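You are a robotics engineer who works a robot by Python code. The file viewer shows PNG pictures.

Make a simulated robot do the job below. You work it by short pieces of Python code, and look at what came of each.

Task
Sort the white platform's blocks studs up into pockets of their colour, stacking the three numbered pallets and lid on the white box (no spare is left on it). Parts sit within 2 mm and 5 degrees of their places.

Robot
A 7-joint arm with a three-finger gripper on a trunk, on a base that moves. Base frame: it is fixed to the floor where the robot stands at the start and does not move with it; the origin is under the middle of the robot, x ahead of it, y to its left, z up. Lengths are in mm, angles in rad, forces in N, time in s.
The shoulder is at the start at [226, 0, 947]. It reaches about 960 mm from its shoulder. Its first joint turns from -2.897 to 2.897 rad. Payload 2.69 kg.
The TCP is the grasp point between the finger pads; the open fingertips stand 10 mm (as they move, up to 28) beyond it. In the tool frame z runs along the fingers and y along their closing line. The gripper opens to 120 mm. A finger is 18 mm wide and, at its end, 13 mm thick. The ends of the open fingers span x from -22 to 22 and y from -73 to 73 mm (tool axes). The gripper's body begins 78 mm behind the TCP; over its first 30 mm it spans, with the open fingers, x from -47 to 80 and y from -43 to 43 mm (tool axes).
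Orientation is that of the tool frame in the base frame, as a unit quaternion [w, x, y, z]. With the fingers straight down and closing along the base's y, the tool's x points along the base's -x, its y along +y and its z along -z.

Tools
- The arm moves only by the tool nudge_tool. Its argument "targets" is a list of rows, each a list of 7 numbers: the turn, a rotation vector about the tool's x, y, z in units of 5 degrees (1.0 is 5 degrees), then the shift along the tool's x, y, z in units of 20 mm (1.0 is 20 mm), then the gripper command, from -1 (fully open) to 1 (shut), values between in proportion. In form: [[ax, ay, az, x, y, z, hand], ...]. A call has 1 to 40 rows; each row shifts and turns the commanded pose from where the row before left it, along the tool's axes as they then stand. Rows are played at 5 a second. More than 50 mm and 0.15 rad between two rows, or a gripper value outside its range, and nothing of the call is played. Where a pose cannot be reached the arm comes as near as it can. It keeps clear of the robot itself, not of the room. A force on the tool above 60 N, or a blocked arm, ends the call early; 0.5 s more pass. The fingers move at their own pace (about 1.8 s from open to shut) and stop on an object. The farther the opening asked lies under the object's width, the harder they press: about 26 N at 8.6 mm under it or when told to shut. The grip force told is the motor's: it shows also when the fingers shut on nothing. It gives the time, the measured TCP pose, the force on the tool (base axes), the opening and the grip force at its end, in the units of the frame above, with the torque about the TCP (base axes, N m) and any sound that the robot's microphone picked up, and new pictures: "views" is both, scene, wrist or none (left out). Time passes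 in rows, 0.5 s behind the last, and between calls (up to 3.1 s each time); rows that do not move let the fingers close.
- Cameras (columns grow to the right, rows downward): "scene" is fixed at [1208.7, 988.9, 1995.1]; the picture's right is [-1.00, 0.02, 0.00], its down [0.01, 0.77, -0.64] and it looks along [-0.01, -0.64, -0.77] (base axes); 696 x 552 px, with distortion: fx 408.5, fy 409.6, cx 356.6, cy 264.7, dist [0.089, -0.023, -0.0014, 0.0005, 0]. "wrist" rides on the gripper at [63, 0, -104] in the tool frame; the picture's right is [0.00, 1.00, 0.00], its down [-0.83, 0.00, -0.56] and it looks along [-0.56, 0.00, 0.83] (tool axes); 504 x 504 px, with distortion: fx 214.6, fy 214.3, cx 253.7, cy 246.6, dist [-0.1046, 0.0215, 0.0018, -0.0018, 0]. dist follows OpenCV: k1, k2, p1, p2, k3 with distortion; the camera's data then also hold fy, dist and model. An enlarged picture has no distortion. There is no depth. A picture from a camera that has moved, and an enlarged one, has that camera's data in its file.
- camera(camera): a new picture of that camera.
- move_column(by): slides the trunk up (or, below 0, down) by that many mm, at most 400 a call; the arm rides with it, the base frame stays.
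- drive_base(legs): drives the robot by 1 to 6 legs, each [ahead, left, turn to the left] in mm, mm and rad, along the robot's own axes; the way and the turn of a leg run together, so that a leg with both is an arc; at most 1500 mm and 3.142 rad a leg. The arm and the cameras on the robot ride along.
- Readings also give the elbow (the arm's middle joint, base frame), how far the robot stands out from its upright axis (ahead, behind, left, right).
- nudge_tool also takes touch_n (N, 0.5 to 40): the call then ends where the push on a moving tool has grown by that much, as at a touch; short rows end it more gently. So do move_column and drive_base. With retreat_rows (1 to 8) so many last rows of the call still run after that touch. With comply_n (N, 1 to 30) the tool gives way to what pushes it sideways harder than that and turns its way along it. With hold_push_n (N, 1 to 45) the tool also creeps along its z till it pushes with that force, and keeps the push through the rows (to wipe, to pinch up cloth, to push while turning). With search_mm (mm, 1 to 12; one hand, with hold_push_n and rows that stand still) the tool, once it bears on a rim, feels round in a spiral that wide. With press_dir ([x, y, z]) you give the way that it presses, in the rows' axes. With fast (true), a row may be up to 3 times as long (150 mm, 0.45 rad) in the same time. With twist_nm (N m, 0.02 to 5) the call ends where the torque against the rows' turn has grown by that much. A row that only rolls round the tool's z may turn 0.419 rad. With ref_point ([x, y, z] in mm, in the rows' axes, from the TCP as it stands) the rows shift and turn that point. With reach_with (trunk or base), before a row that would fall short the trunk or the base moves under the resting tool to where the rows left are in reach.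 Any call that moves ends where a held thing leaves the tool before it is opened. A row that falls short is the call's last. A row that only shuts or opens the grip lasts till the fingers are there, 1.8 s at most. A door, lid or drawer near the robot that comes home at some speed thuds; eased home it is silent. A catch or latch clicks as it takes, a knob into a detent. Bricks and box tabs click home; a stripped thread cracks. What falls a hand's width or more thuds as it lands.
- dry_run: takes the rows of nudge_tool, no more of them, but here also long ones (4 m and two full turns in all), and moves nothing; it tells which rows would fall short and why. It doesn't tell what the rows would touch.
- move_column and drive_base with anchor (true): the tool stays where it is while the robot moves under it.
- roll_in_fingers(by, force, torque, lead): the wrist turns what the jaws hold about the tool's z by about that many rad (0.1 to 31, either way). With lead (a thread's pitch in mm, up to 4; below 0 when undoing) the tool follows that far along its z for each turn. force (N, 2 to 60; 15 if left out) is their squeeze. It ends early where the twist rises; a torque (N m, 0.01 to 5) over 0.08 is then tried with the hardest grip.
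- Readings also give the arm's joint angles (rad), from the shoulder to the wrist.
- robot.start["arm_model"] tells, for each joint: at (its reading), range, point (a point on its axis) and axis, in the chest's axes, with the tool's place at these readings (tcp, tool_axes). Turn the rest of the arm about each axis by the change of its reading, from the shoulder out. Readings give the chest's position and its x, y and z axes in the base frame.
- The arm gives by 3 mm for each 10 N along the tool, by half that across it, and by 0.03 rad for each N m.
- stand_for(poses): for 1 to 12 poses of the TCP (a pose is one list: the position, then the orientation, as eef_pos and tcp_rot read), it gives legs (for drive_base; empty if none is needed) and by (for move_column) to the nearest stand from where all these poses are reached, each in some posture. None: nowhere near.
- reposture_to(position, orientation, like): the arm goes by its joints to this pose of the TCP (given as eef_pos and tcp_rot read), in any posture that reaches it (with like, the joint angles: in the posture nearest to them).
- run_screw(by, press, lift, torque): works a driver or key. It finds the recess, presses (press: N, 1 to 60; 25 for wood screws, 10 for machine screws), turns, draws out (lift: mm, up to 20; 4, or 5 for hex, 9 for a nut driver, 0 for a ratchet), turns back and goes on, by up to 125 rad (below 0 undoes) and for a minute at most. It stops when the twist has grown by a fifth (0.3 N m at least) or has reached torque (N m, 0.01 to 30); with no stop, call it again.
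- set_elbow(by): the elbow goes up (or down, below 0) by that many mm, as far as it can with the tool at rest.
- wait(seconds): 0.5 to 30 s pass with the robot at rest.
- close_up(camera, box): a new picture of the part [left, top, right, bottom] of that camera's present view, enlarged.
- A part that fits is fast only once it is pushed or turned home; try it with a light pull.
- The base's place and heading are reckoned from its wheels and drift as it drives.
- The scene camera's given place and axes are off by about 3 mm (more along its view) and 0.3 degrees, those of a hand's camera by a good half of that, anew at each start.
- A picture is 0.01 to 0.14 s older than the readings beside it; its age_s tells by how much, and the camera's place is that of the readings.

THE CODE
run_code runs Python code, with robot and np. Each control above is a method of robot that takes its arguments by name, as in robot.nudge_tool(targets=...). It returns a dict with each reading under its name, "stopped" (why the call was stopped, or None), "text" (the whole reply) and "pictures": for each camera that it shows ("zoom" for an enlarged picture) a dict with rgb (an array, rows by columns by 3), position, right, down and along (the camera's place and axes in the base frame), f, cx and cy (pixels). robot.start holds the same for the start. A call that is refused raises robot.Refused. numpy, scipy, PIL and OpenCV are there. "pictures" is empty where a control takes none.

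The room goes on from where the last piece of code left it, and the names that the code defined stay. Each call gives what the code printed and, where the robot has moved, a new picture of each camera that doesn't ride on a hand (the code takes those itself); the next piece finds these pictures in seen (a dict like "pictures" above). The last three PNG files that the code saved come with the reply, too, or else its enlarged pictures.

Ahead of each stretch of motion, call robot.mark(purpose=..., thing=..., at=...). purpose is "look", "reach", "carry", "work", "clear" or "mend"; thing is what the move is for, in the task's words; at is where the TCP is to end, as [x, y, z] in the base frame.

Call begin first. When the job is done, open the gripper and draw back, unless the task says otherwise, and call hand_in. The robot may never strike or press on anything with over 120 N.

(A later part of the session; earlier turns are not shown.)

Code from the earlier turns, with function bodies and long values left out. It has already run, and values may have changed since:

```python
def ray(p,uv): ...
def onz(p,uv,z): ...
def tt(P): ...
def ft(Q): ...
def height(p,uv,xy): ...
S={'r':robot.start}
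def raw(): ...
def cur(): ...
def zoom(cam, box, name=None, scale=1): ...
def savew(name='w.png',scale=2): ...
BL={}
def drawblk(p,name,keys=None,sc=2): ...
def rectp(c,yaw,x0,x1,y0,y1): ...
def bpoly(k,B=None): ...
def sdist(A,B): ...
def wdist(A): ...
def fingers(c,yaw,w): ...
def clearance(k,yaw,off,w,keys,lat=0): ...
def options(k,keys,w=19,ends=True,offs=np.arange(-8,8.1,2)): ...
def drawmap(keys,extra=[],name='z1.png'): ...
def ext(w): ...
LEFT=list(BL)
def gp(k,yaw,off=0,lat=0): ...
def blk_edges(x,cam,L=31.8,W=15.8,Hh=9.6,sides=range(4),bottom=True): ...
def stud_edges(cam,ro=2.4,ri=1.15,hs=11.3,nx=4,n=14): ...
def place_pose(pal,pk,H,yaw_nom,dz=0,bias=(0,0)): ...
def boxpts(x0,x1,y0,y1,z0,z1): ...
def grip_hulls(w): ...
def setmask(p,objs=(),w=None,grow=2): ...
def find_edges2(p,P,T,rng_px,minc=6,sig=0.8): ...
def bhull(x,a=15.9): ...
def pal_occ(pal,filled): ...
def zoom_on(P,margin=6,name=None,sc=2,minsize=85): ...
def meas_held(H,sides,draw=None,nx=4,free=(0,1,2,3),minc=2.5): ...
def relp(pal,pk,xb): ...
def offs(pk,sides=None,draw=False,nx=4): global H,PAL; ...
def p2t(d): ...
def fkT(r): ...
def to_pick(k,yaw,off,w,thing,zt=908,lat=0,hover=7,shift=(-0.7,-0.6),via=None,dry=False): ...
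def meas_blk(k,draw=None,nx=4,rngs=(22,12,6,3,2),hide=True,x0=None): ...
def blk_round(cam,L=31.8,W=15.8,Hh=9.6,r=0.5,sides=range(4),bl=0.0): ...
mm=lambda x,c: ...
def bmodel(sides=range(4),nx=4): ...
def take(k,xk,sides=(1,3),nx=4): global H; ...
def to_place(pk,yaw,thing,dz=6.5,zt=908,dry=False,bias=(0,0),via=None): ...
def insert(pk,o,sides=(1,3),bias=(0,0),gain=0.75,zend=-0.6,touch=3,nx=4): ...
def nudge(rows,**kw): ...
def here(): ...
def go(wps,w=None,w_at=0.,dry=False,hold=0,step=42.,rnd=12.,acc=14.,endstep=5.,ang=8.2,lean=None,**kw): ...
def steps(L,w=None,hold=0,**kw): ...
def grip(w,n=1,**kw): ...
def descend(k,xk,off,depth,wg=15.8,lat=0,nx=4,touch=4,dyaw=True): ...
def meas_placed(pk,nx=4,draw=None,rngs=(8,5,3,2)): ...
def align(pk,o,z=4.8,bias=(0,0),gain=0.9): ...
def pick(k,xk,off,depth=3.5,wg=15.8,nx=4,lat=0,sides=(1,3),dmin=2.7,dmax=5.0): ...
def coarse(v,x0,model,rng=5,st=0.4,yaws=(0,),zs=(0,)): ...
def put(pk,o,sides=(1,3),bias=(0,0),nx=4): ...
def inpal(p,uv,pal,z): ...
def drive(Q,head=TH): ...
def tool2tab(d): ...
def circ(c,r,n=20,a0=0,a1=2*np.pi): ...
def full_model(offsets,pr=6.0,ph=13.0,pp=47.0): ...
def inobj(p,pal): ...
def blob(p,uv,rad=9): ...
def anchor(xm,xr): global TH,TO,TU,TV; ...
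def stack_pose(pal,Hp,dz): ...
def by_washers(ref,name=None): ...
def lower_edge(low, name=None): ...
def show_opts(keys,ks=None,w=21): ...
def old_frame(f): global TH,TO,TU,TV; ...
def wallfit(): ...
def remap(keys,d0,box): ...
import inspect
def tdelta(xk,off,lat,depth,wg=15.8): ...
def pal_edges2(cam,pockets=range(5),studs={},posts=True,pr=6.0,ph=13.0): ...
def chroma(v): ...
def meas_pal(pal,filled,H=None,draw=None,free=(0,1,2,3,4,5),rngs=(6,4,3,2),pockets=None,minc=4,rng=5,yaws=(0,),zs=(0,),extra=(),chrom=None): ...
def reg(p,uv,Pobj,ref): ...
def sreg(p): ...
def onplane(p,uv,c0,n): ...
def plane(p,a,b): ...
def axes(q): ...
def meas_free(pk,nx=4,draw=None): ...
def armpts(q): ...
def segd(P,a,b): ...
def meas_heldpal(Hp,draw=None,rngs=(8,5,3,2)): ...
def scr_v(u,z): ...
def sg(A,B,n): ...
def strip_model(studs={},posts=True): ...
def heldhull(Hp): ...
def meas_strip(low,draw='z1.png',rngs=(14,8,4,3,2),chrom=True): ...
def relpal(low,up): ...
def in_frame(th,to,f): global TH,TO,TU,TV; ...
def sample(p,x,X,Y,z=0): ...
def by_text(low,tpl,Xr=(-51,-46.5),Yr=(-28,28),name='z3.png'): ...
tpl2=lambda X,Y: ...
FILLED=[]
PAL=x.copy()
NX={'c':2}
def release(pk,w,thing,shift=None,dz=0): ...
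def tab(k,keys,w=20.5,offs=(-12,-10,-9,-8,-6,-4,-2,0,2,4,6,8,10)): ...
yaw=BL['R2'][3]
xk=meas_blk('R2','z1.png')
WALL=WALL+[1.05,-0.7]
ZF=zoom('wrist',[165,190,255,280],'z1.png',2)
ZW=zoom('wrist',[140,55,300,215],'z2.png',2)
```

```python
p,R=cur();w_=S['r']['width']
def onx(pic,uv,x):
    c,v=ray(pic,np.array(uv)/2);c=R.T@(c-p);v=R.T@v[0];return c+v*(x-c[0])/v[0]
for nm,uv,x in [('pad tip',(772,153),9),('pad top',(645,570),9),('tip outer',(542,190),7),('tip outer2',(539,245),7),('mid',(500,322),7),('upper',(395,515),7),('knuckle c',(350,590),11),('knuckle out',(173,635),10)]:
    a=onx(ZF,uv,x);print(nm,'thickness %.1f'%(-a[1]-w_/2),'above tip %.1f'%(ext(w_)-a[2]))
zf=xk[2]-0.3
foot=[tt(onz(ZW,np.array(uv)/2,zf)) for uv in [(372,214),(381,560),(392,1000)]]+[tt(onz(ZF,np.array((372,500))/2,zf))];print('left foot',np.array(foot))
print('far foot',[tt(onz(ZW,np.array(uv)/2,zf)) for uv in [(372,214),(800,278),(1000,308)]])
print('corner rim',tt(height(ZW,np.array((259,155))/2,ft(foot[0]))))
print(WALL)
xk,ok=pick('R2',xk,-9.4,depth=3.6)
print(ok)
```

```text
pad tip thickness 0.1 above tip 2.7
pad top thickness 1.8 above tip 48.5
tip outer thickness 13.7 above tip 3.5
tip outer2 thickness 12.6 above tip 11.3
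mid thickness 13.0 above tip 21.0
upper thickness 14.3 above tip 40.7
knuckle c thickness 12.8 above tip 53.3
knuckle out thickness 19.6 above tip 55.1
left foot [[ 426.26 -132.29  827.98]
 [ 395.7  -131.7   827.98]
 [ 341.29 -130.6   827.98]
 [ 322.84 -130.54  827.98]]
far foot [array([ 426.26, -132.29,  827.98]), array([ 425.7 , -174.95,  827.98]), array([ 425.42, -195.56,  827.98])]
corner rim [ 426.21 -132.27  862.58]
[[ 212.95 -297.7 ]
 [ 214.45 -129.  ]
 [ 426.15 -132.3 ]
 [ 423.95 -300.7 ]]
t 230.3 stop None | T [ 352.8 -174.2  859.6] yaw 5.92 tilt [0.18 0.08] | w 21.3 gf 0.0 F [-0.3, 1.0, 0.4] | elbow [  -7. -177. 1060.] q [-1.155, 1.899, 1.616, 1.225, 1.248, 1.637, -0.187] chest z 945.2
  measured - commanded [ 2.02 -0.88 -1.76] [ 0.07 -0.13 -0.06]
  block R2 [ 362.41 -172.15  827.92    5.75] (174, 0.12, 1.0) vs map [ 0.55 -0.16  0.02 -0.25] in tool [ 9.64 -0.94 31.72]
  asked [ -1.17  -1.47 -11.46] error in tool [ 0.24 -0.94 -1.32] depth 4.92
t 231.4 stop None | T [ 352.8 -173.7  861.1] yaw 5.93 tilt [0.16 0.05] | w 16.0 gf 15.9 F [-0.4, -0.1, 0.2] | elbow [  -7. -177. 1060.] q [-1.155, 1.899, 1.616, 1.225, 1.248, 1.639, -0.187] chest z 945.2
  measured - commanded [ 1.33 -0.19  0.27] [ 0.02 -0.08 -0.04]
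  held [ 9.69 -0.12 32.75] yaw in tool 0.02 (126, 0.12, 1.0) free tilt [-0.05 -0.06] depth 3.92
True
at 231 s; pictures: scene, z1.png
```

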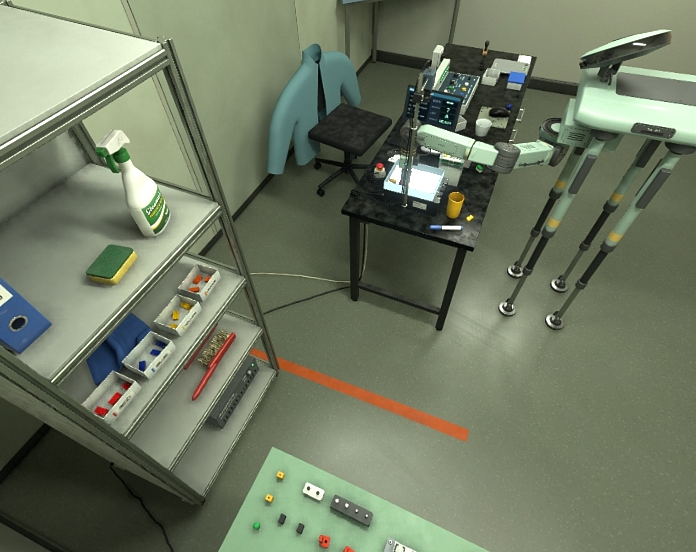

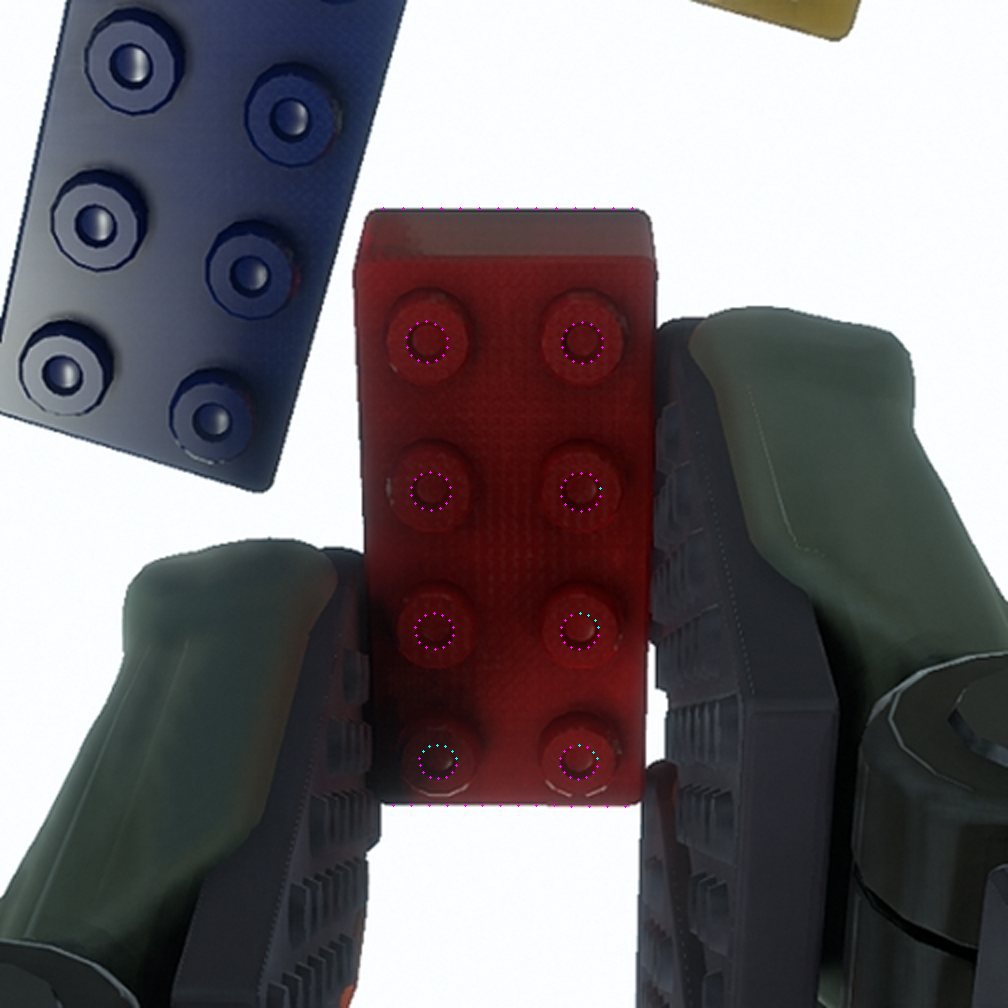

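```python
PAL[:]=[196.8,-409.8,878.2,0.4,0,0]
r=to_place('nr',90,'red block',dz=9.5,bias=(0,0))
o=offs('nr',(1,3),True)
print(meas_placed('c',nx=2))
```

```text
t 235.0 stop None | T [ 169.3 -438.7  922.2] yaw 90.58 tilt [ 0.07 -0.13] | w 16.0 gf 15.1 F [-0.7, 0.4, -0.8] | elbow [ -75. -175. 1114.] q [-1.333, 2.012, 1.169, 2.131, 0.988, 1.641, -2.501] chest z 945.3
  measured - commanded [1.19 1.06 1.7 ] [-0.13 -0.07  0.16]
  held [ 9.74 -0.12 32.58] moved [ 0.05 -0.   -0.17] (133, 0.12, 0.98)
  pallet [ 197.12 -410.03  879.      0.41    0.16    0.36] (177, 0.11, 1.0)  OFFSET [ 0.84  1.28 10.37  0.11]
(array([-0.05, -0.03, -0.  , -0.15]), (56, 0.14, 1.0))
at 235 s; pictures: scene, z1.png, z2.png
```

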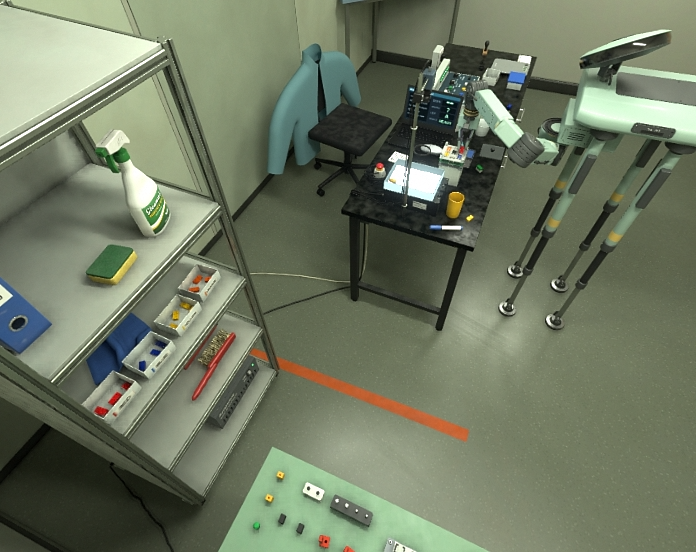

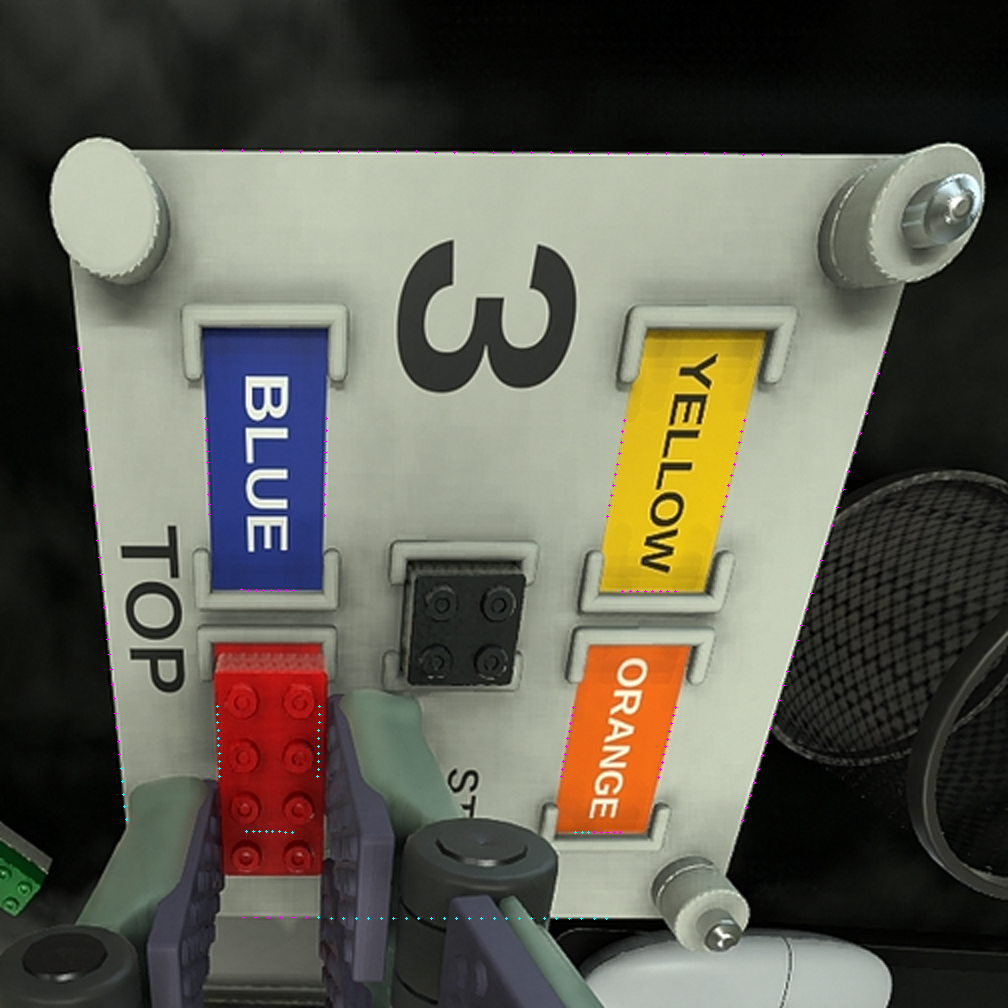

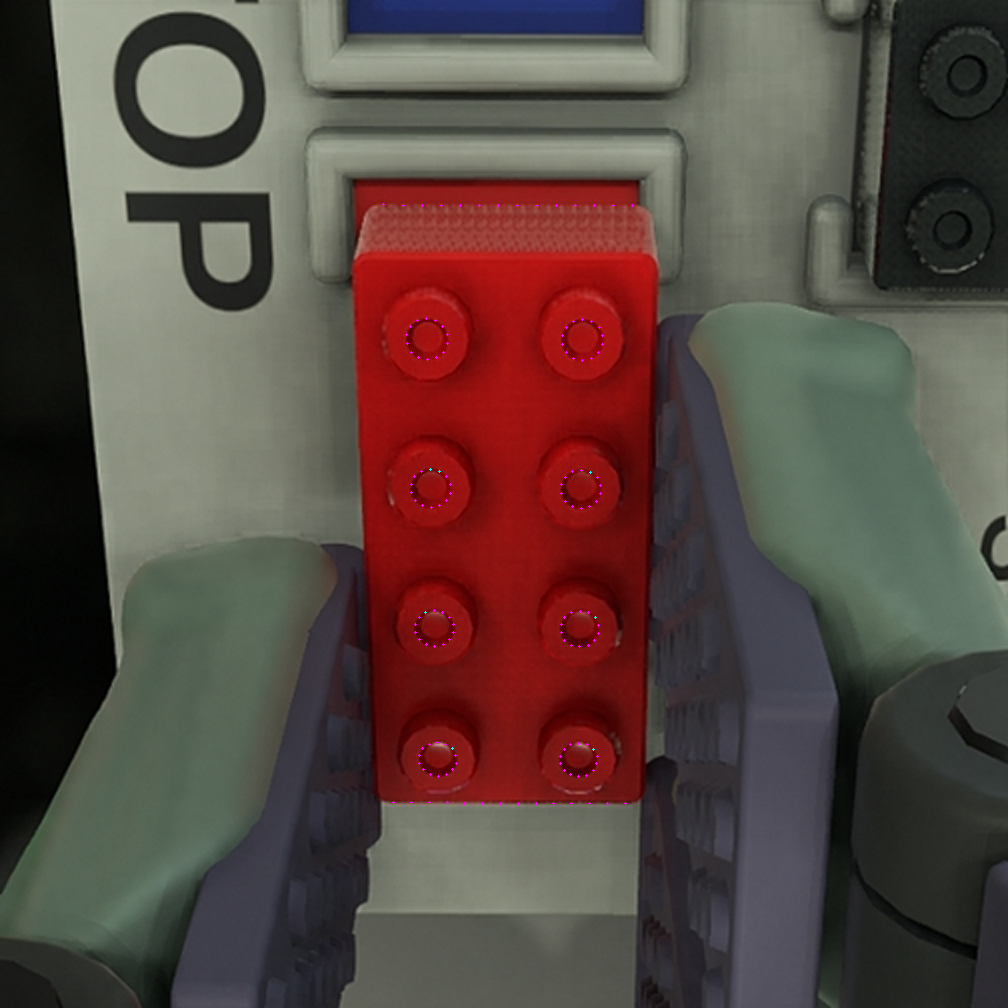

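```python
o=put('nr',o,sides=(1,3),bias=(-0.1,0))
print(o,S['r']['stopped'])
```

```text
t 235.9 stop None | T [ 169.7 -440.2  916.5] yaw 90.58 tilt [ 0.07 -0.12] | w 16.0 gf 14.9 F [0.6, -0.3, -0.6] | elbow [ -71. -172. 1109.] q [-1.332, 2.009, 1.18, 2.142, 0.995, 1.63, -2.506] chest z 945.3
  measured - commanded [1.95 0.16 1.11] [-0.08 -0.05  0.11]
  pallet [ 197.89 -410.21  878.44    0.39    0.1     0.24] (178, 0.14, 1.0)  OFFSET [ 0.54 -0.09  5.33  0.12]
  asked [-0.7  -0.97] -5.570537234466772 got [-0.3  -1.37 -5.04  0.01]
t 237.0 stop None | T [ 168.3 -441.   911.8] yaw 90.59 tilt [ 0.05 -0.23] | w 16.0 gf 15.5 F [0.5, -0.2, 0.7] | elbow [ -68. -169. 1105.] q [-1.326, 1.995, 1.182, 2.15, 1.007, 1.634, -2.517] chest z 945.1
  measured - commanded [ 0.18 -0.7   1.16] [-0.16 -0.01  0.09]
  held [ 9.7  -0.12 32.68] moved [-0.04 -0.    0.1 ] (117, 0.12, 1.0)
  pallet [ 197.15 -410.89  878.81    0.57   -0.02    0.28] (179, 0.13, 1.0)  OFFSET [-0.23 -0.18  0.05 -0.02]
  asked [-0.29  0.04] -5.130663490698963 got [-0.77 -0.09 -5.28 -0.15]
[-0.23 -0.18  0.05 -0.02] None
at 237 s; pictures: scene, z1.png, z2.png
```

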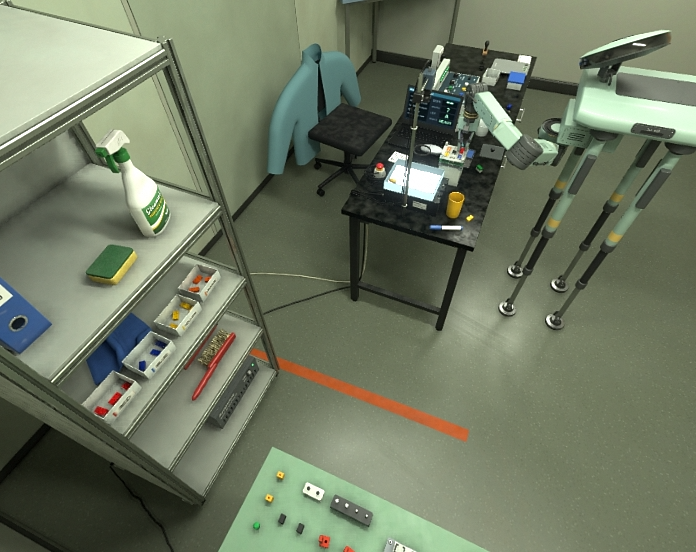

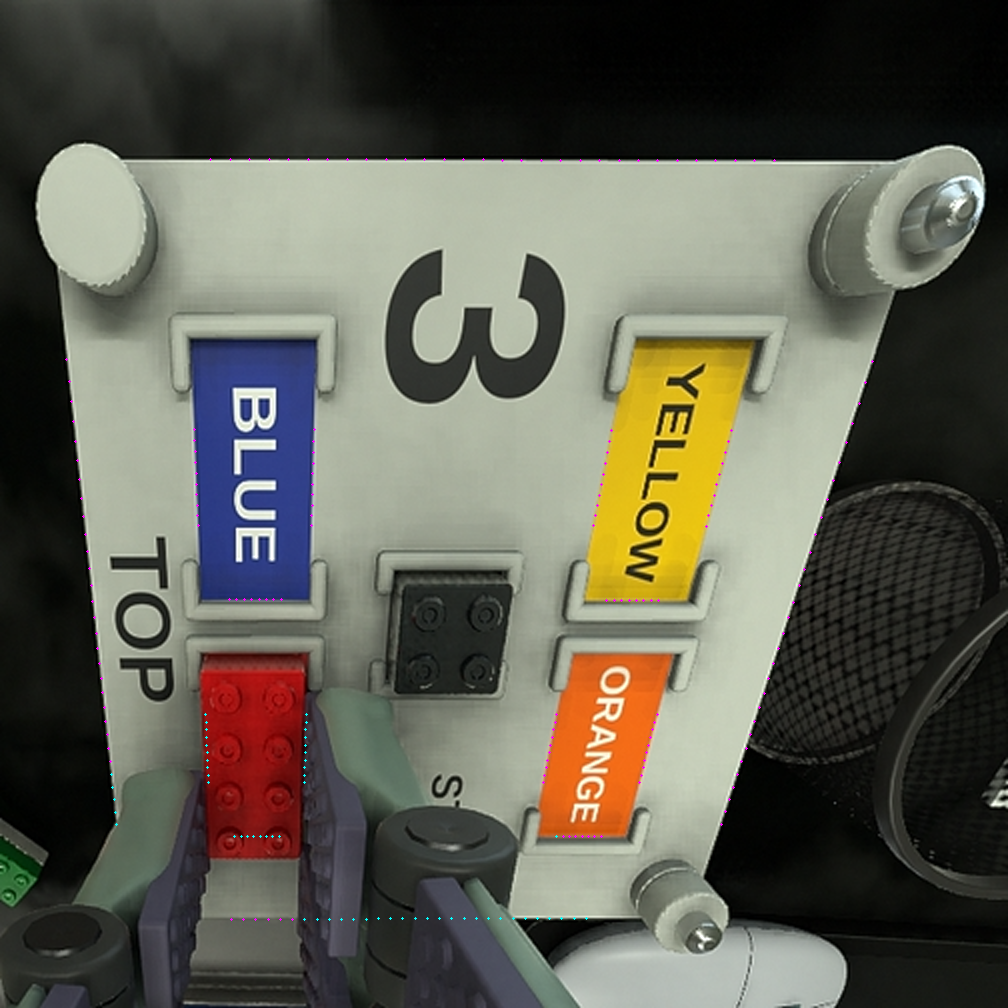

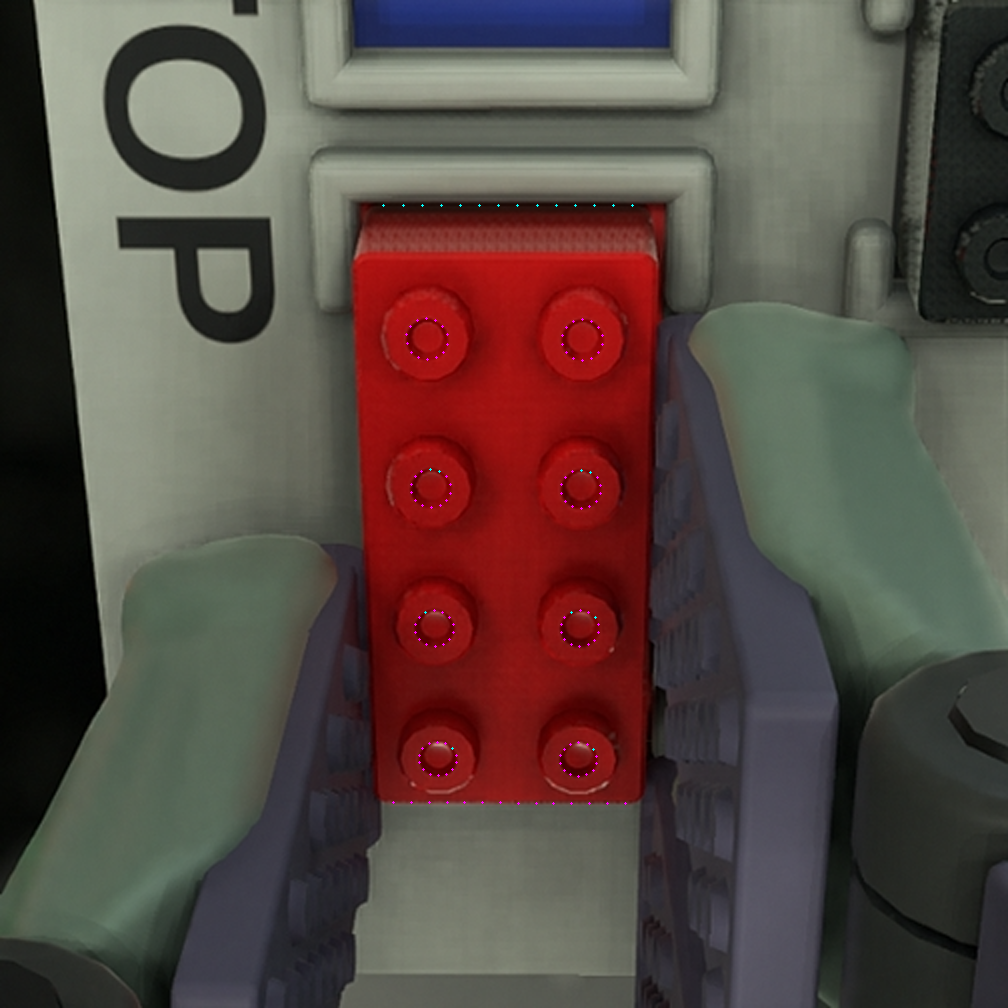

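```python
release('nr',20,'red block')
yaw=BL['Y2'][3]
r=to_pick('Y2',yaw,-7,20,'yellow block',hover=8,shift=(0,0))
xk=meas_blk('Y2','z1.png');xb=meas_blk('B3',None)
savew()
```

```text
t 237.5 stop None | T [ 168.4 -441.1  911.7] yaw 90.59 tilt [-0.   -0.24] | w 20.6 gf 0.2 F [-1.0, 1.5, 0.5] | elbow [ -68. -169. 1105.] q [-1.326, 1.995, 1.182, 2.149, 1.007, 1.634, -2.517] chest z 945.1
  measured - commanded [ 0.26 -0.56  0.78] [-0.13  0.04  0.06]
   c [-0.02 -0.02 -0.   -0.12] (56, 0.14, 1.0)
   nr [-0.22 -0.09 -0.   -0.12] (105, 0.14, 1.0)
t 241.3 stop None | T [ 400.7 -180.3  872.1] yaw -9.02 tilt [-0.03  0.07] | w 20.6 gf 0.1 F [-0.2, 0.6, -0.6] | elbow [  47. -206. 1027.] q [-0.969, 1.784, 1.452, 0.958, 1.463, 1.789, 0.134] chest z 945.3
  measured - commanded [ 1.28 -0.07 -0.71] [ 0.07  0.03 -0.18]
  block Y2 [ 406.65 -181.9   829.01   -8.92] (134, 0.08, 1.0) vs map [ 0.28 -0.62  1.1  -0.08] in tool [ 6.14  0.71 43.07]
  block B3 [ 378.3  -159.14  828.06  -16.8 ] (9, 0.09, 1.0) vs map [-2.23 -4.02  0.15 -4.71] in tool [-25.43 -17.32  44.07]
at 241 s; pictures: scene, z2.png, z1.png, w.png
```

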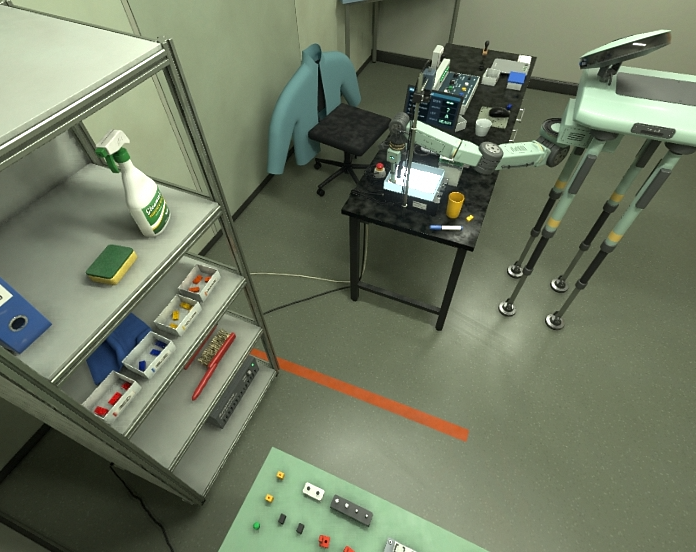

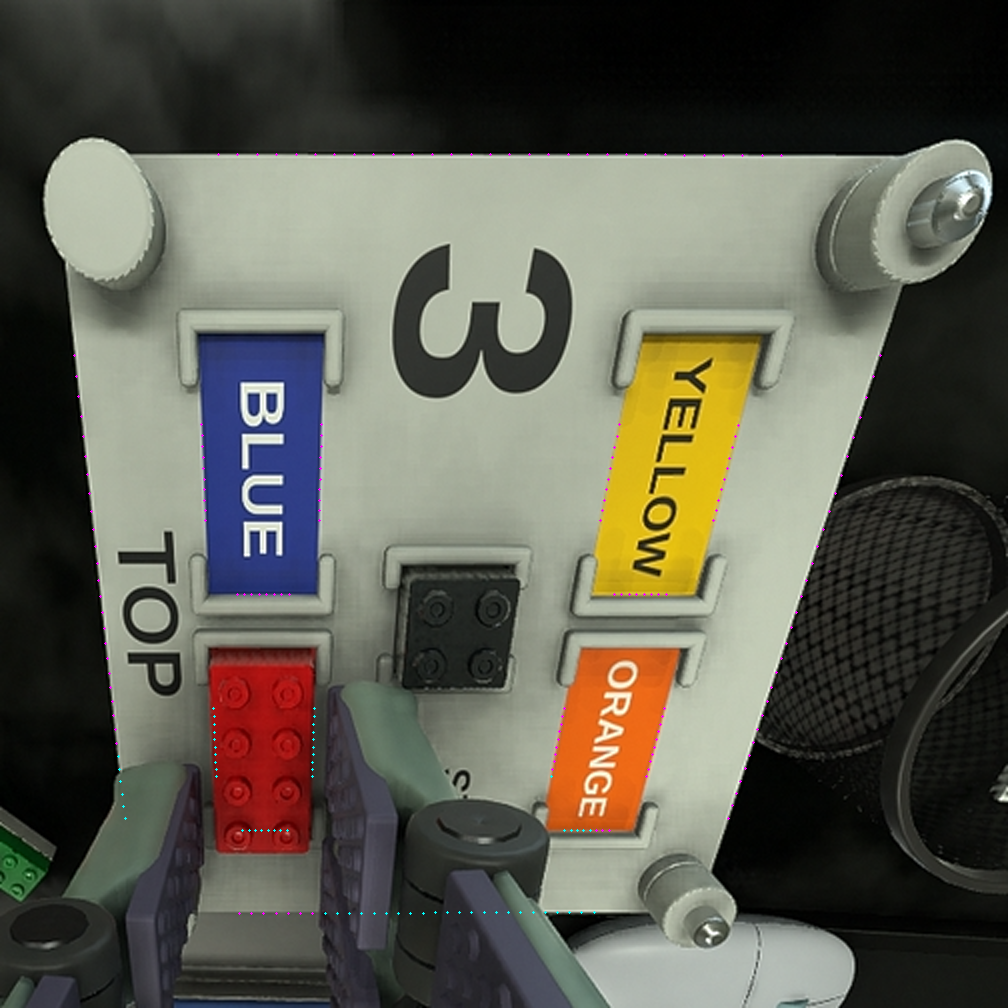

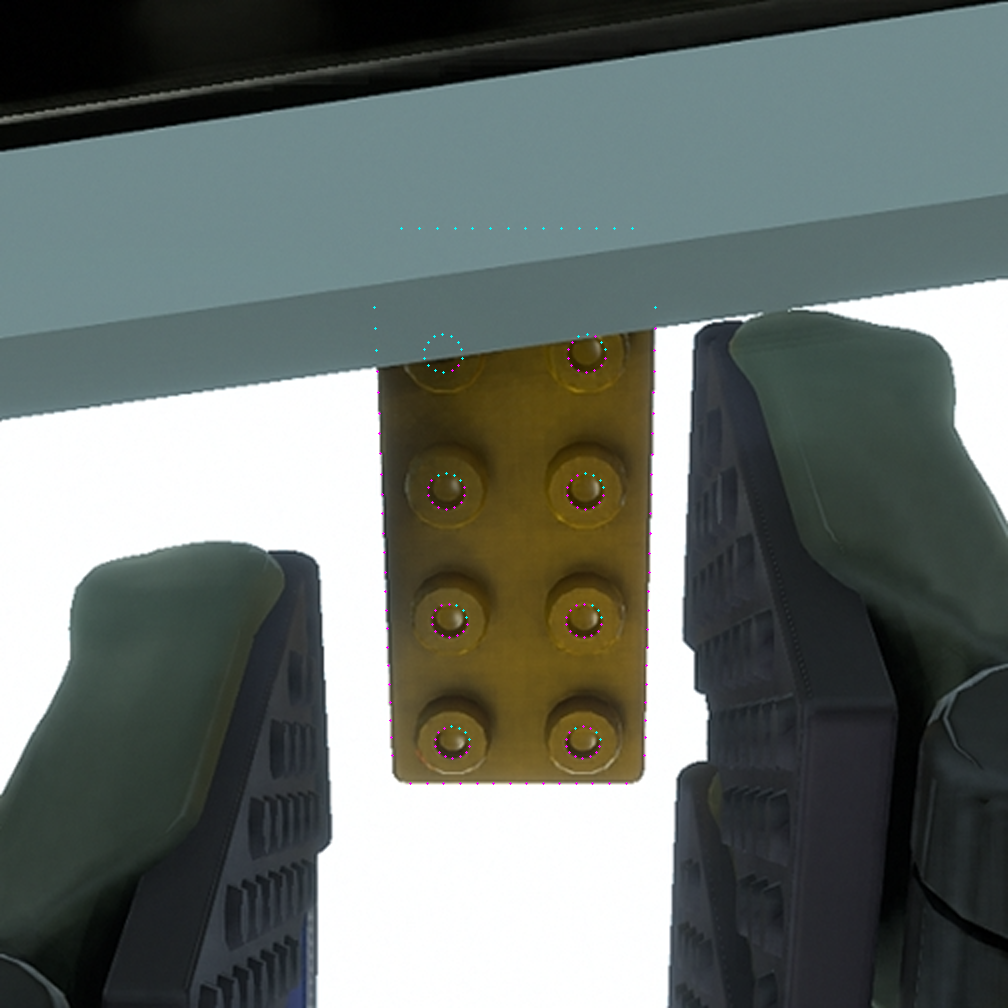

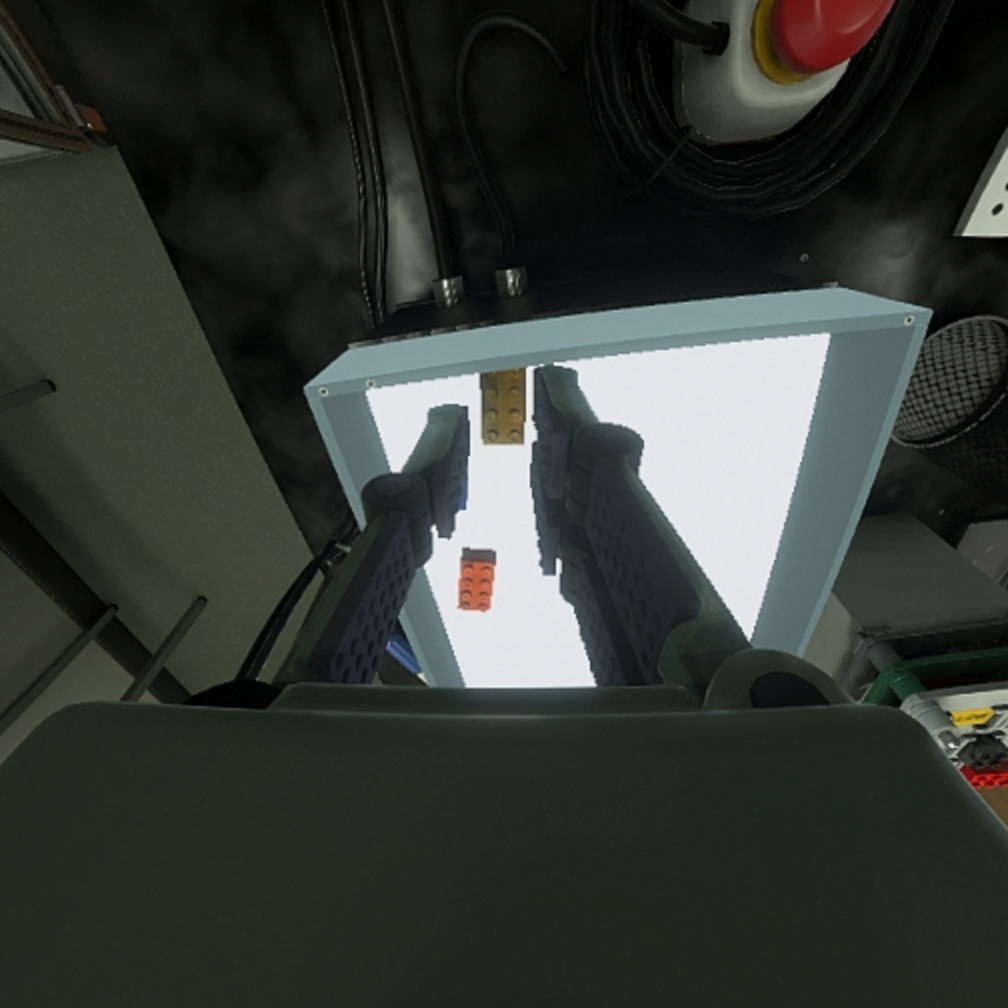

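```python
xk,ok=pick('Y2',xk,-3.3,depth=3.7)
print(ok)
```

```text
t 242.3 stop None | T [ 401.8 -182.6  861.7] yaw -8.86 tilt [-0.08  0.12] | w 20.6 gf 0.0 F [0.4, 1.0, -0.7] | elbow [  47. -205. 1022.] q [-0.97, 1.772, 1.459, 0.97, 1.468, 1.775, 0.124] chest z 945.2
  measured - commanded [-0.75 -1.27 -0.74] [0.1  0.07 0.03]
  block Y2 [ 406.06 -182.07  828.64   -8.82] (136, 0.1, 1.0) vs map [-0.32 -0.79  0.73  0.02] in tool [ 4.22 -1.18 33.08]
  asked [  2.68  -1.14 -10.12] error in tool [ 0.92 -1.18  0.13] depth 3.57
t 243.3 stop None | T [ 401.7 -182.6  861.7] yaw -8.86 tilt [-0.08  0.12] | w 16.2 gf 15.2 F [-0.7, -1.0, 0.2] | elbow [  47. -205. 1022.] q [-0.97, 1.772, 1.459, 0.97, 1.468, 1.775, 0.124] chest z 945.3
  measured - commanded [-0.64 -0.88 -0.57] [0.07 0.05 0.03]
  held [ 4.35 -0.11 33.38] yaw in tool 0.48 (91, 0.09, 1.0) free tilt [ 0.02 -0.25] depth 3.31
True
at 243 s; pictures: scene, z1.png
```

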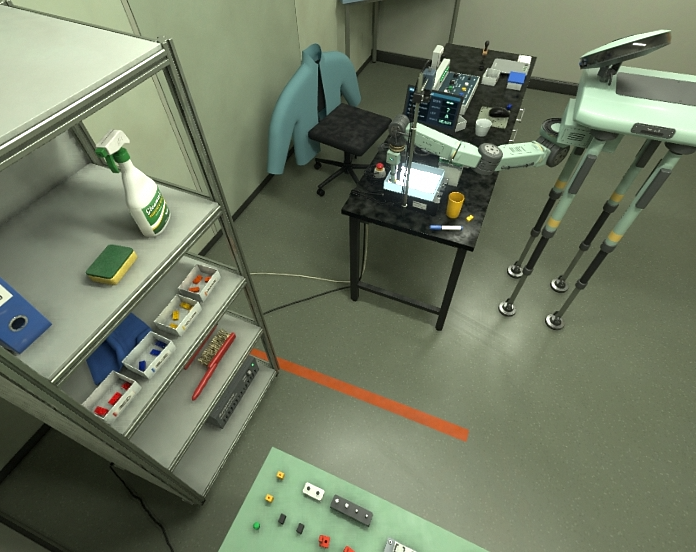

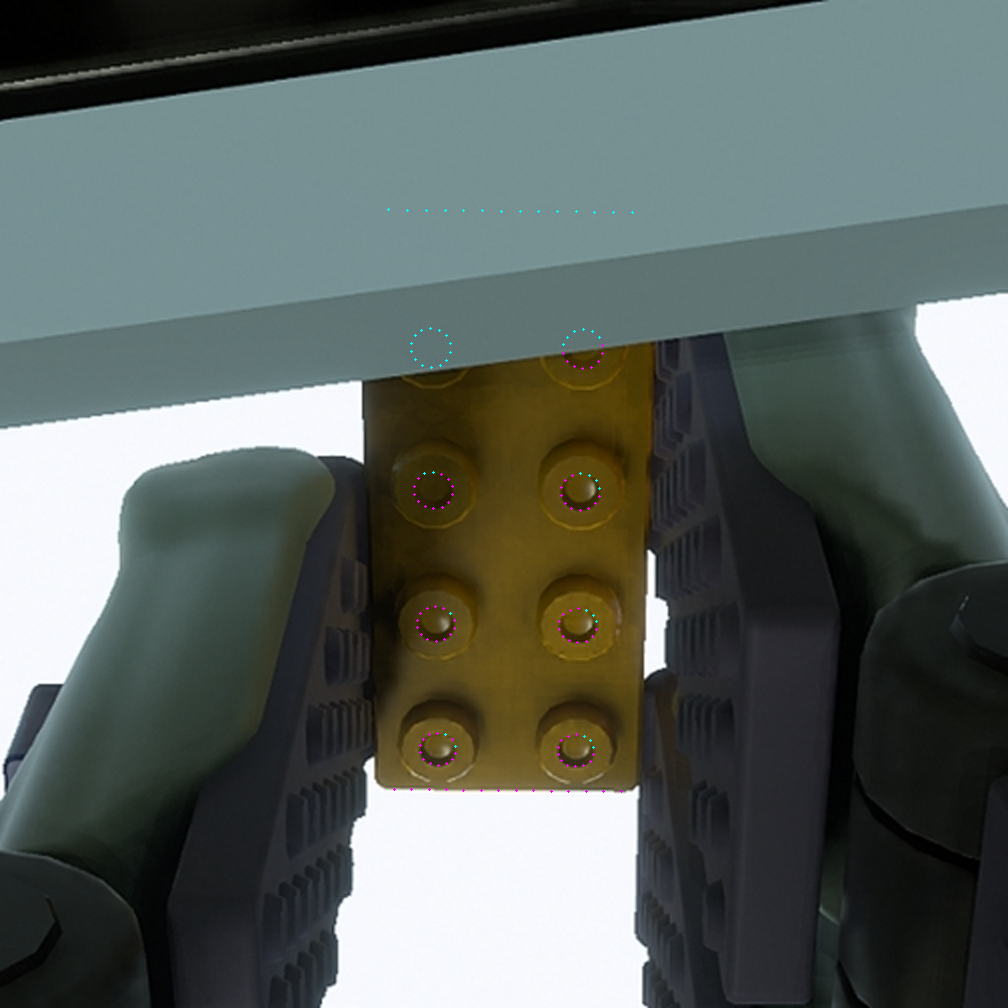

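```python
PAL[:]=[196.4,-409.9,878.4,0.45,0,0]
def via(w): w[0][0]-=4;return w
r=to_place('fl',-90,'yellow block',dz=9.5,bias=(0.3,0),via=via)
o=offs('fl',(1,3),True)
print([meas_placed(k,nx=NX.get(k,4)) for k in FILLED])
```

```text
t 246.8 stop None | T [ 223.3 -384.9  920.9] yaw -89.18 tilt [-0.16 -0.13] | w 16.2 gf 15.0 F [0.6, 0.6, 0.1] | elbow [ -41. -161. 1061.] q [-1.264, 1.864, 1.194, 1.934, 1.148, 1.798, 0.77] chest z 944.2
  measured - commanded [-2.09  0.33 -0.38] [-0.13  0.16 -0.11]
  held [ 4.49 -0.11 33.05] moved [ 0.14  0.   -0.33] (135, 0.14, 0.99)
  pallet [ 195.61 -410.3   878.35    0.63   -0.07   -0.28] (142, 0.09, 0.99)  OFFSET [-0.95  0.41  9.37 -0.21]
[(array([ 0.03, -0.02, -0.  , -0.12]), (39, 0.11, 0.95)), (array([-0.21, -0.12,  0.  , -0.08]), (104, 0.13, 1.0))]
at 247 s; pictures: scene, z1.png, z2.png
```

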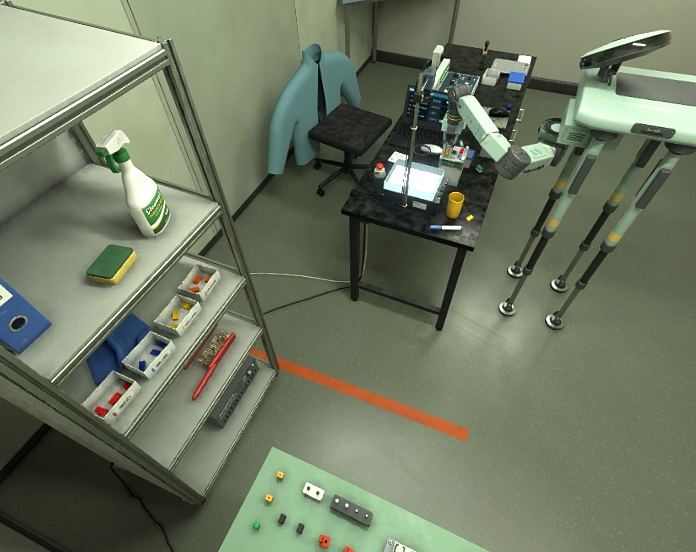

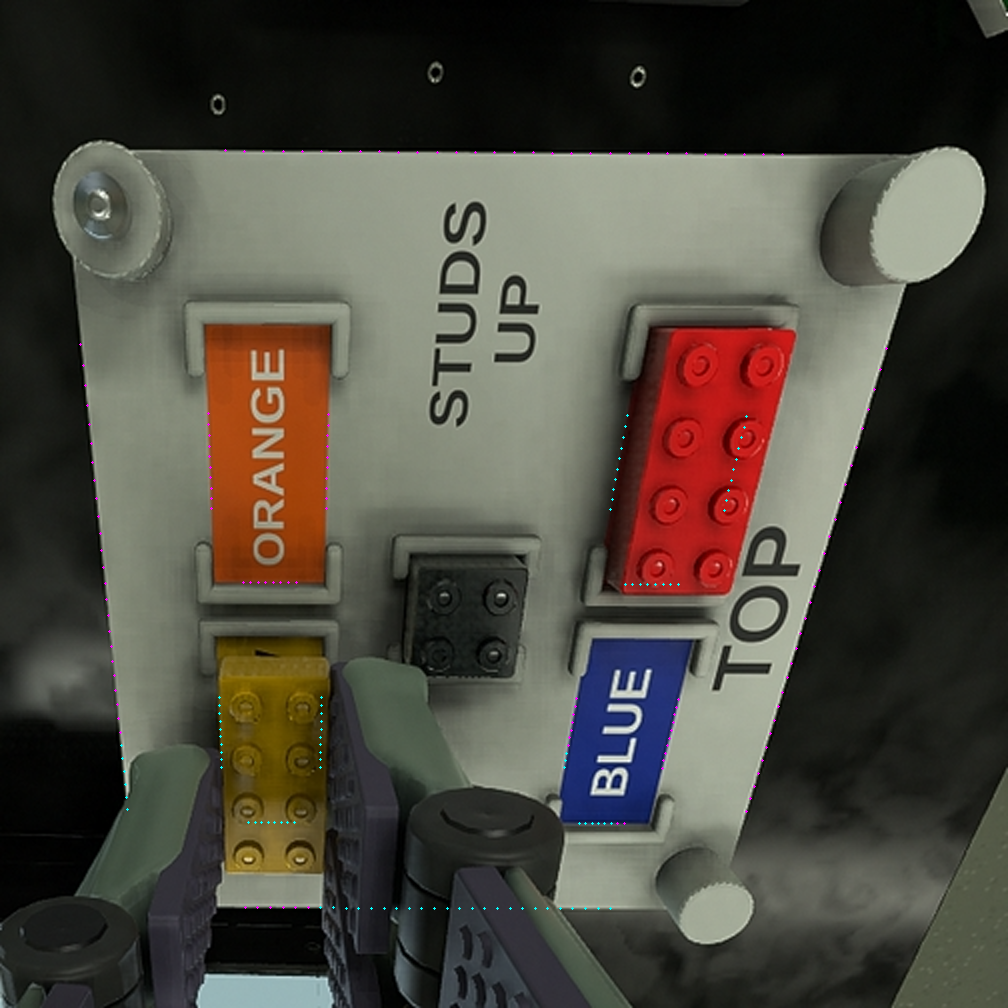

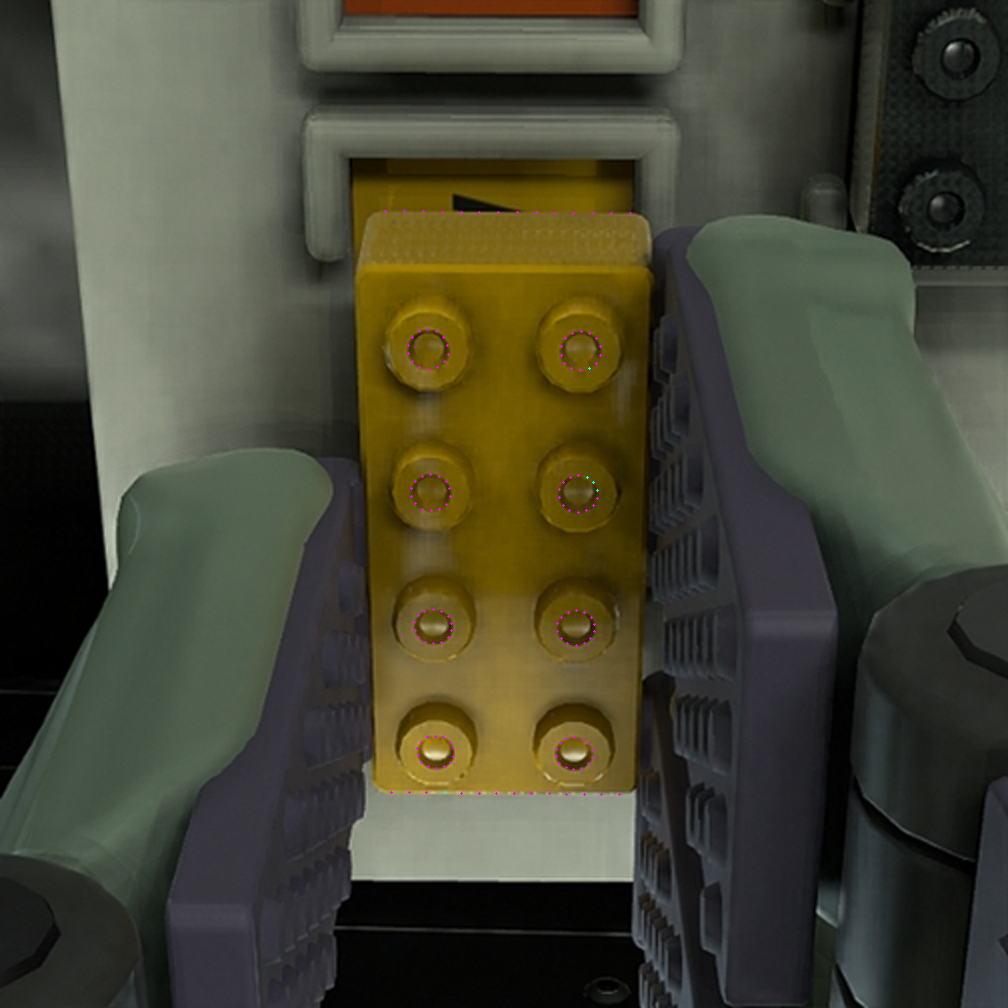

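```python
o=put('fl',o,sides=(1,3),bias=(0.25,0))
print(o,S['r']['stopped'])
```

```text
t 247.5 stop None | T [ 223.6 -385.5  915.7] yaw -89.13 tilt [-0.13 -0.08] | w 16.2 gf 15.1 F [-0.1, 0.3, 0.4] | elbow [ -42. -161. 1058.] q [-1.262, 1.861, 1.201, 1.941, 1.155, 1.791, 0.766] chest z 944.2
  measured - commanded [-2.07 -0.04 -0.91] [-0.04  0.08 -0.03]
  pallet [ 195.41 -409.9   877.4     0.62   -0.04   -0.27] (141, 0.09, 0.99)  OFFSET [-0.47 -0.53  5.09 -0.16]
  asked [ 0.9 -0.3] -4.566418035737439 got [ 0.48 -0.94 -4.28  0.05]
t 248.4 stop None | T [ 223.8 -384.6  912.4] yaw -89.07 tilt [-0.16 -0.15] | w 16.2 gf 15.0 F [-0.3, 0.0, 0.4] | elbow [ -41. -161. 1055.] q [-1.264, 1.854, 1.208, 1.946, 1.162, 1.785, 0.768] chest z 944.2
  measured - commanded [-1.51  0.65  1.01] [-0.09  0.09  0.04]
  held [ 4.47 -0.11 33.06] moved [-0.02 -0.    0.01] (134, 0.12, 1.0)
  pallet [ 195.34 -409.82  878.65    0.78   -0.06   -0.26] (143, 0.09, 1.0)  OFFSET [-0.1   0.2   0.61 -0.24]
  asked [0.32 0.24] -4.887832006198605 got [ 0.37  0.73 -4.48 -0.07]
[-0.1   0.2   0.61 -0.24] None
at 248 s; pictures: scene, z1.png, z2.png
```

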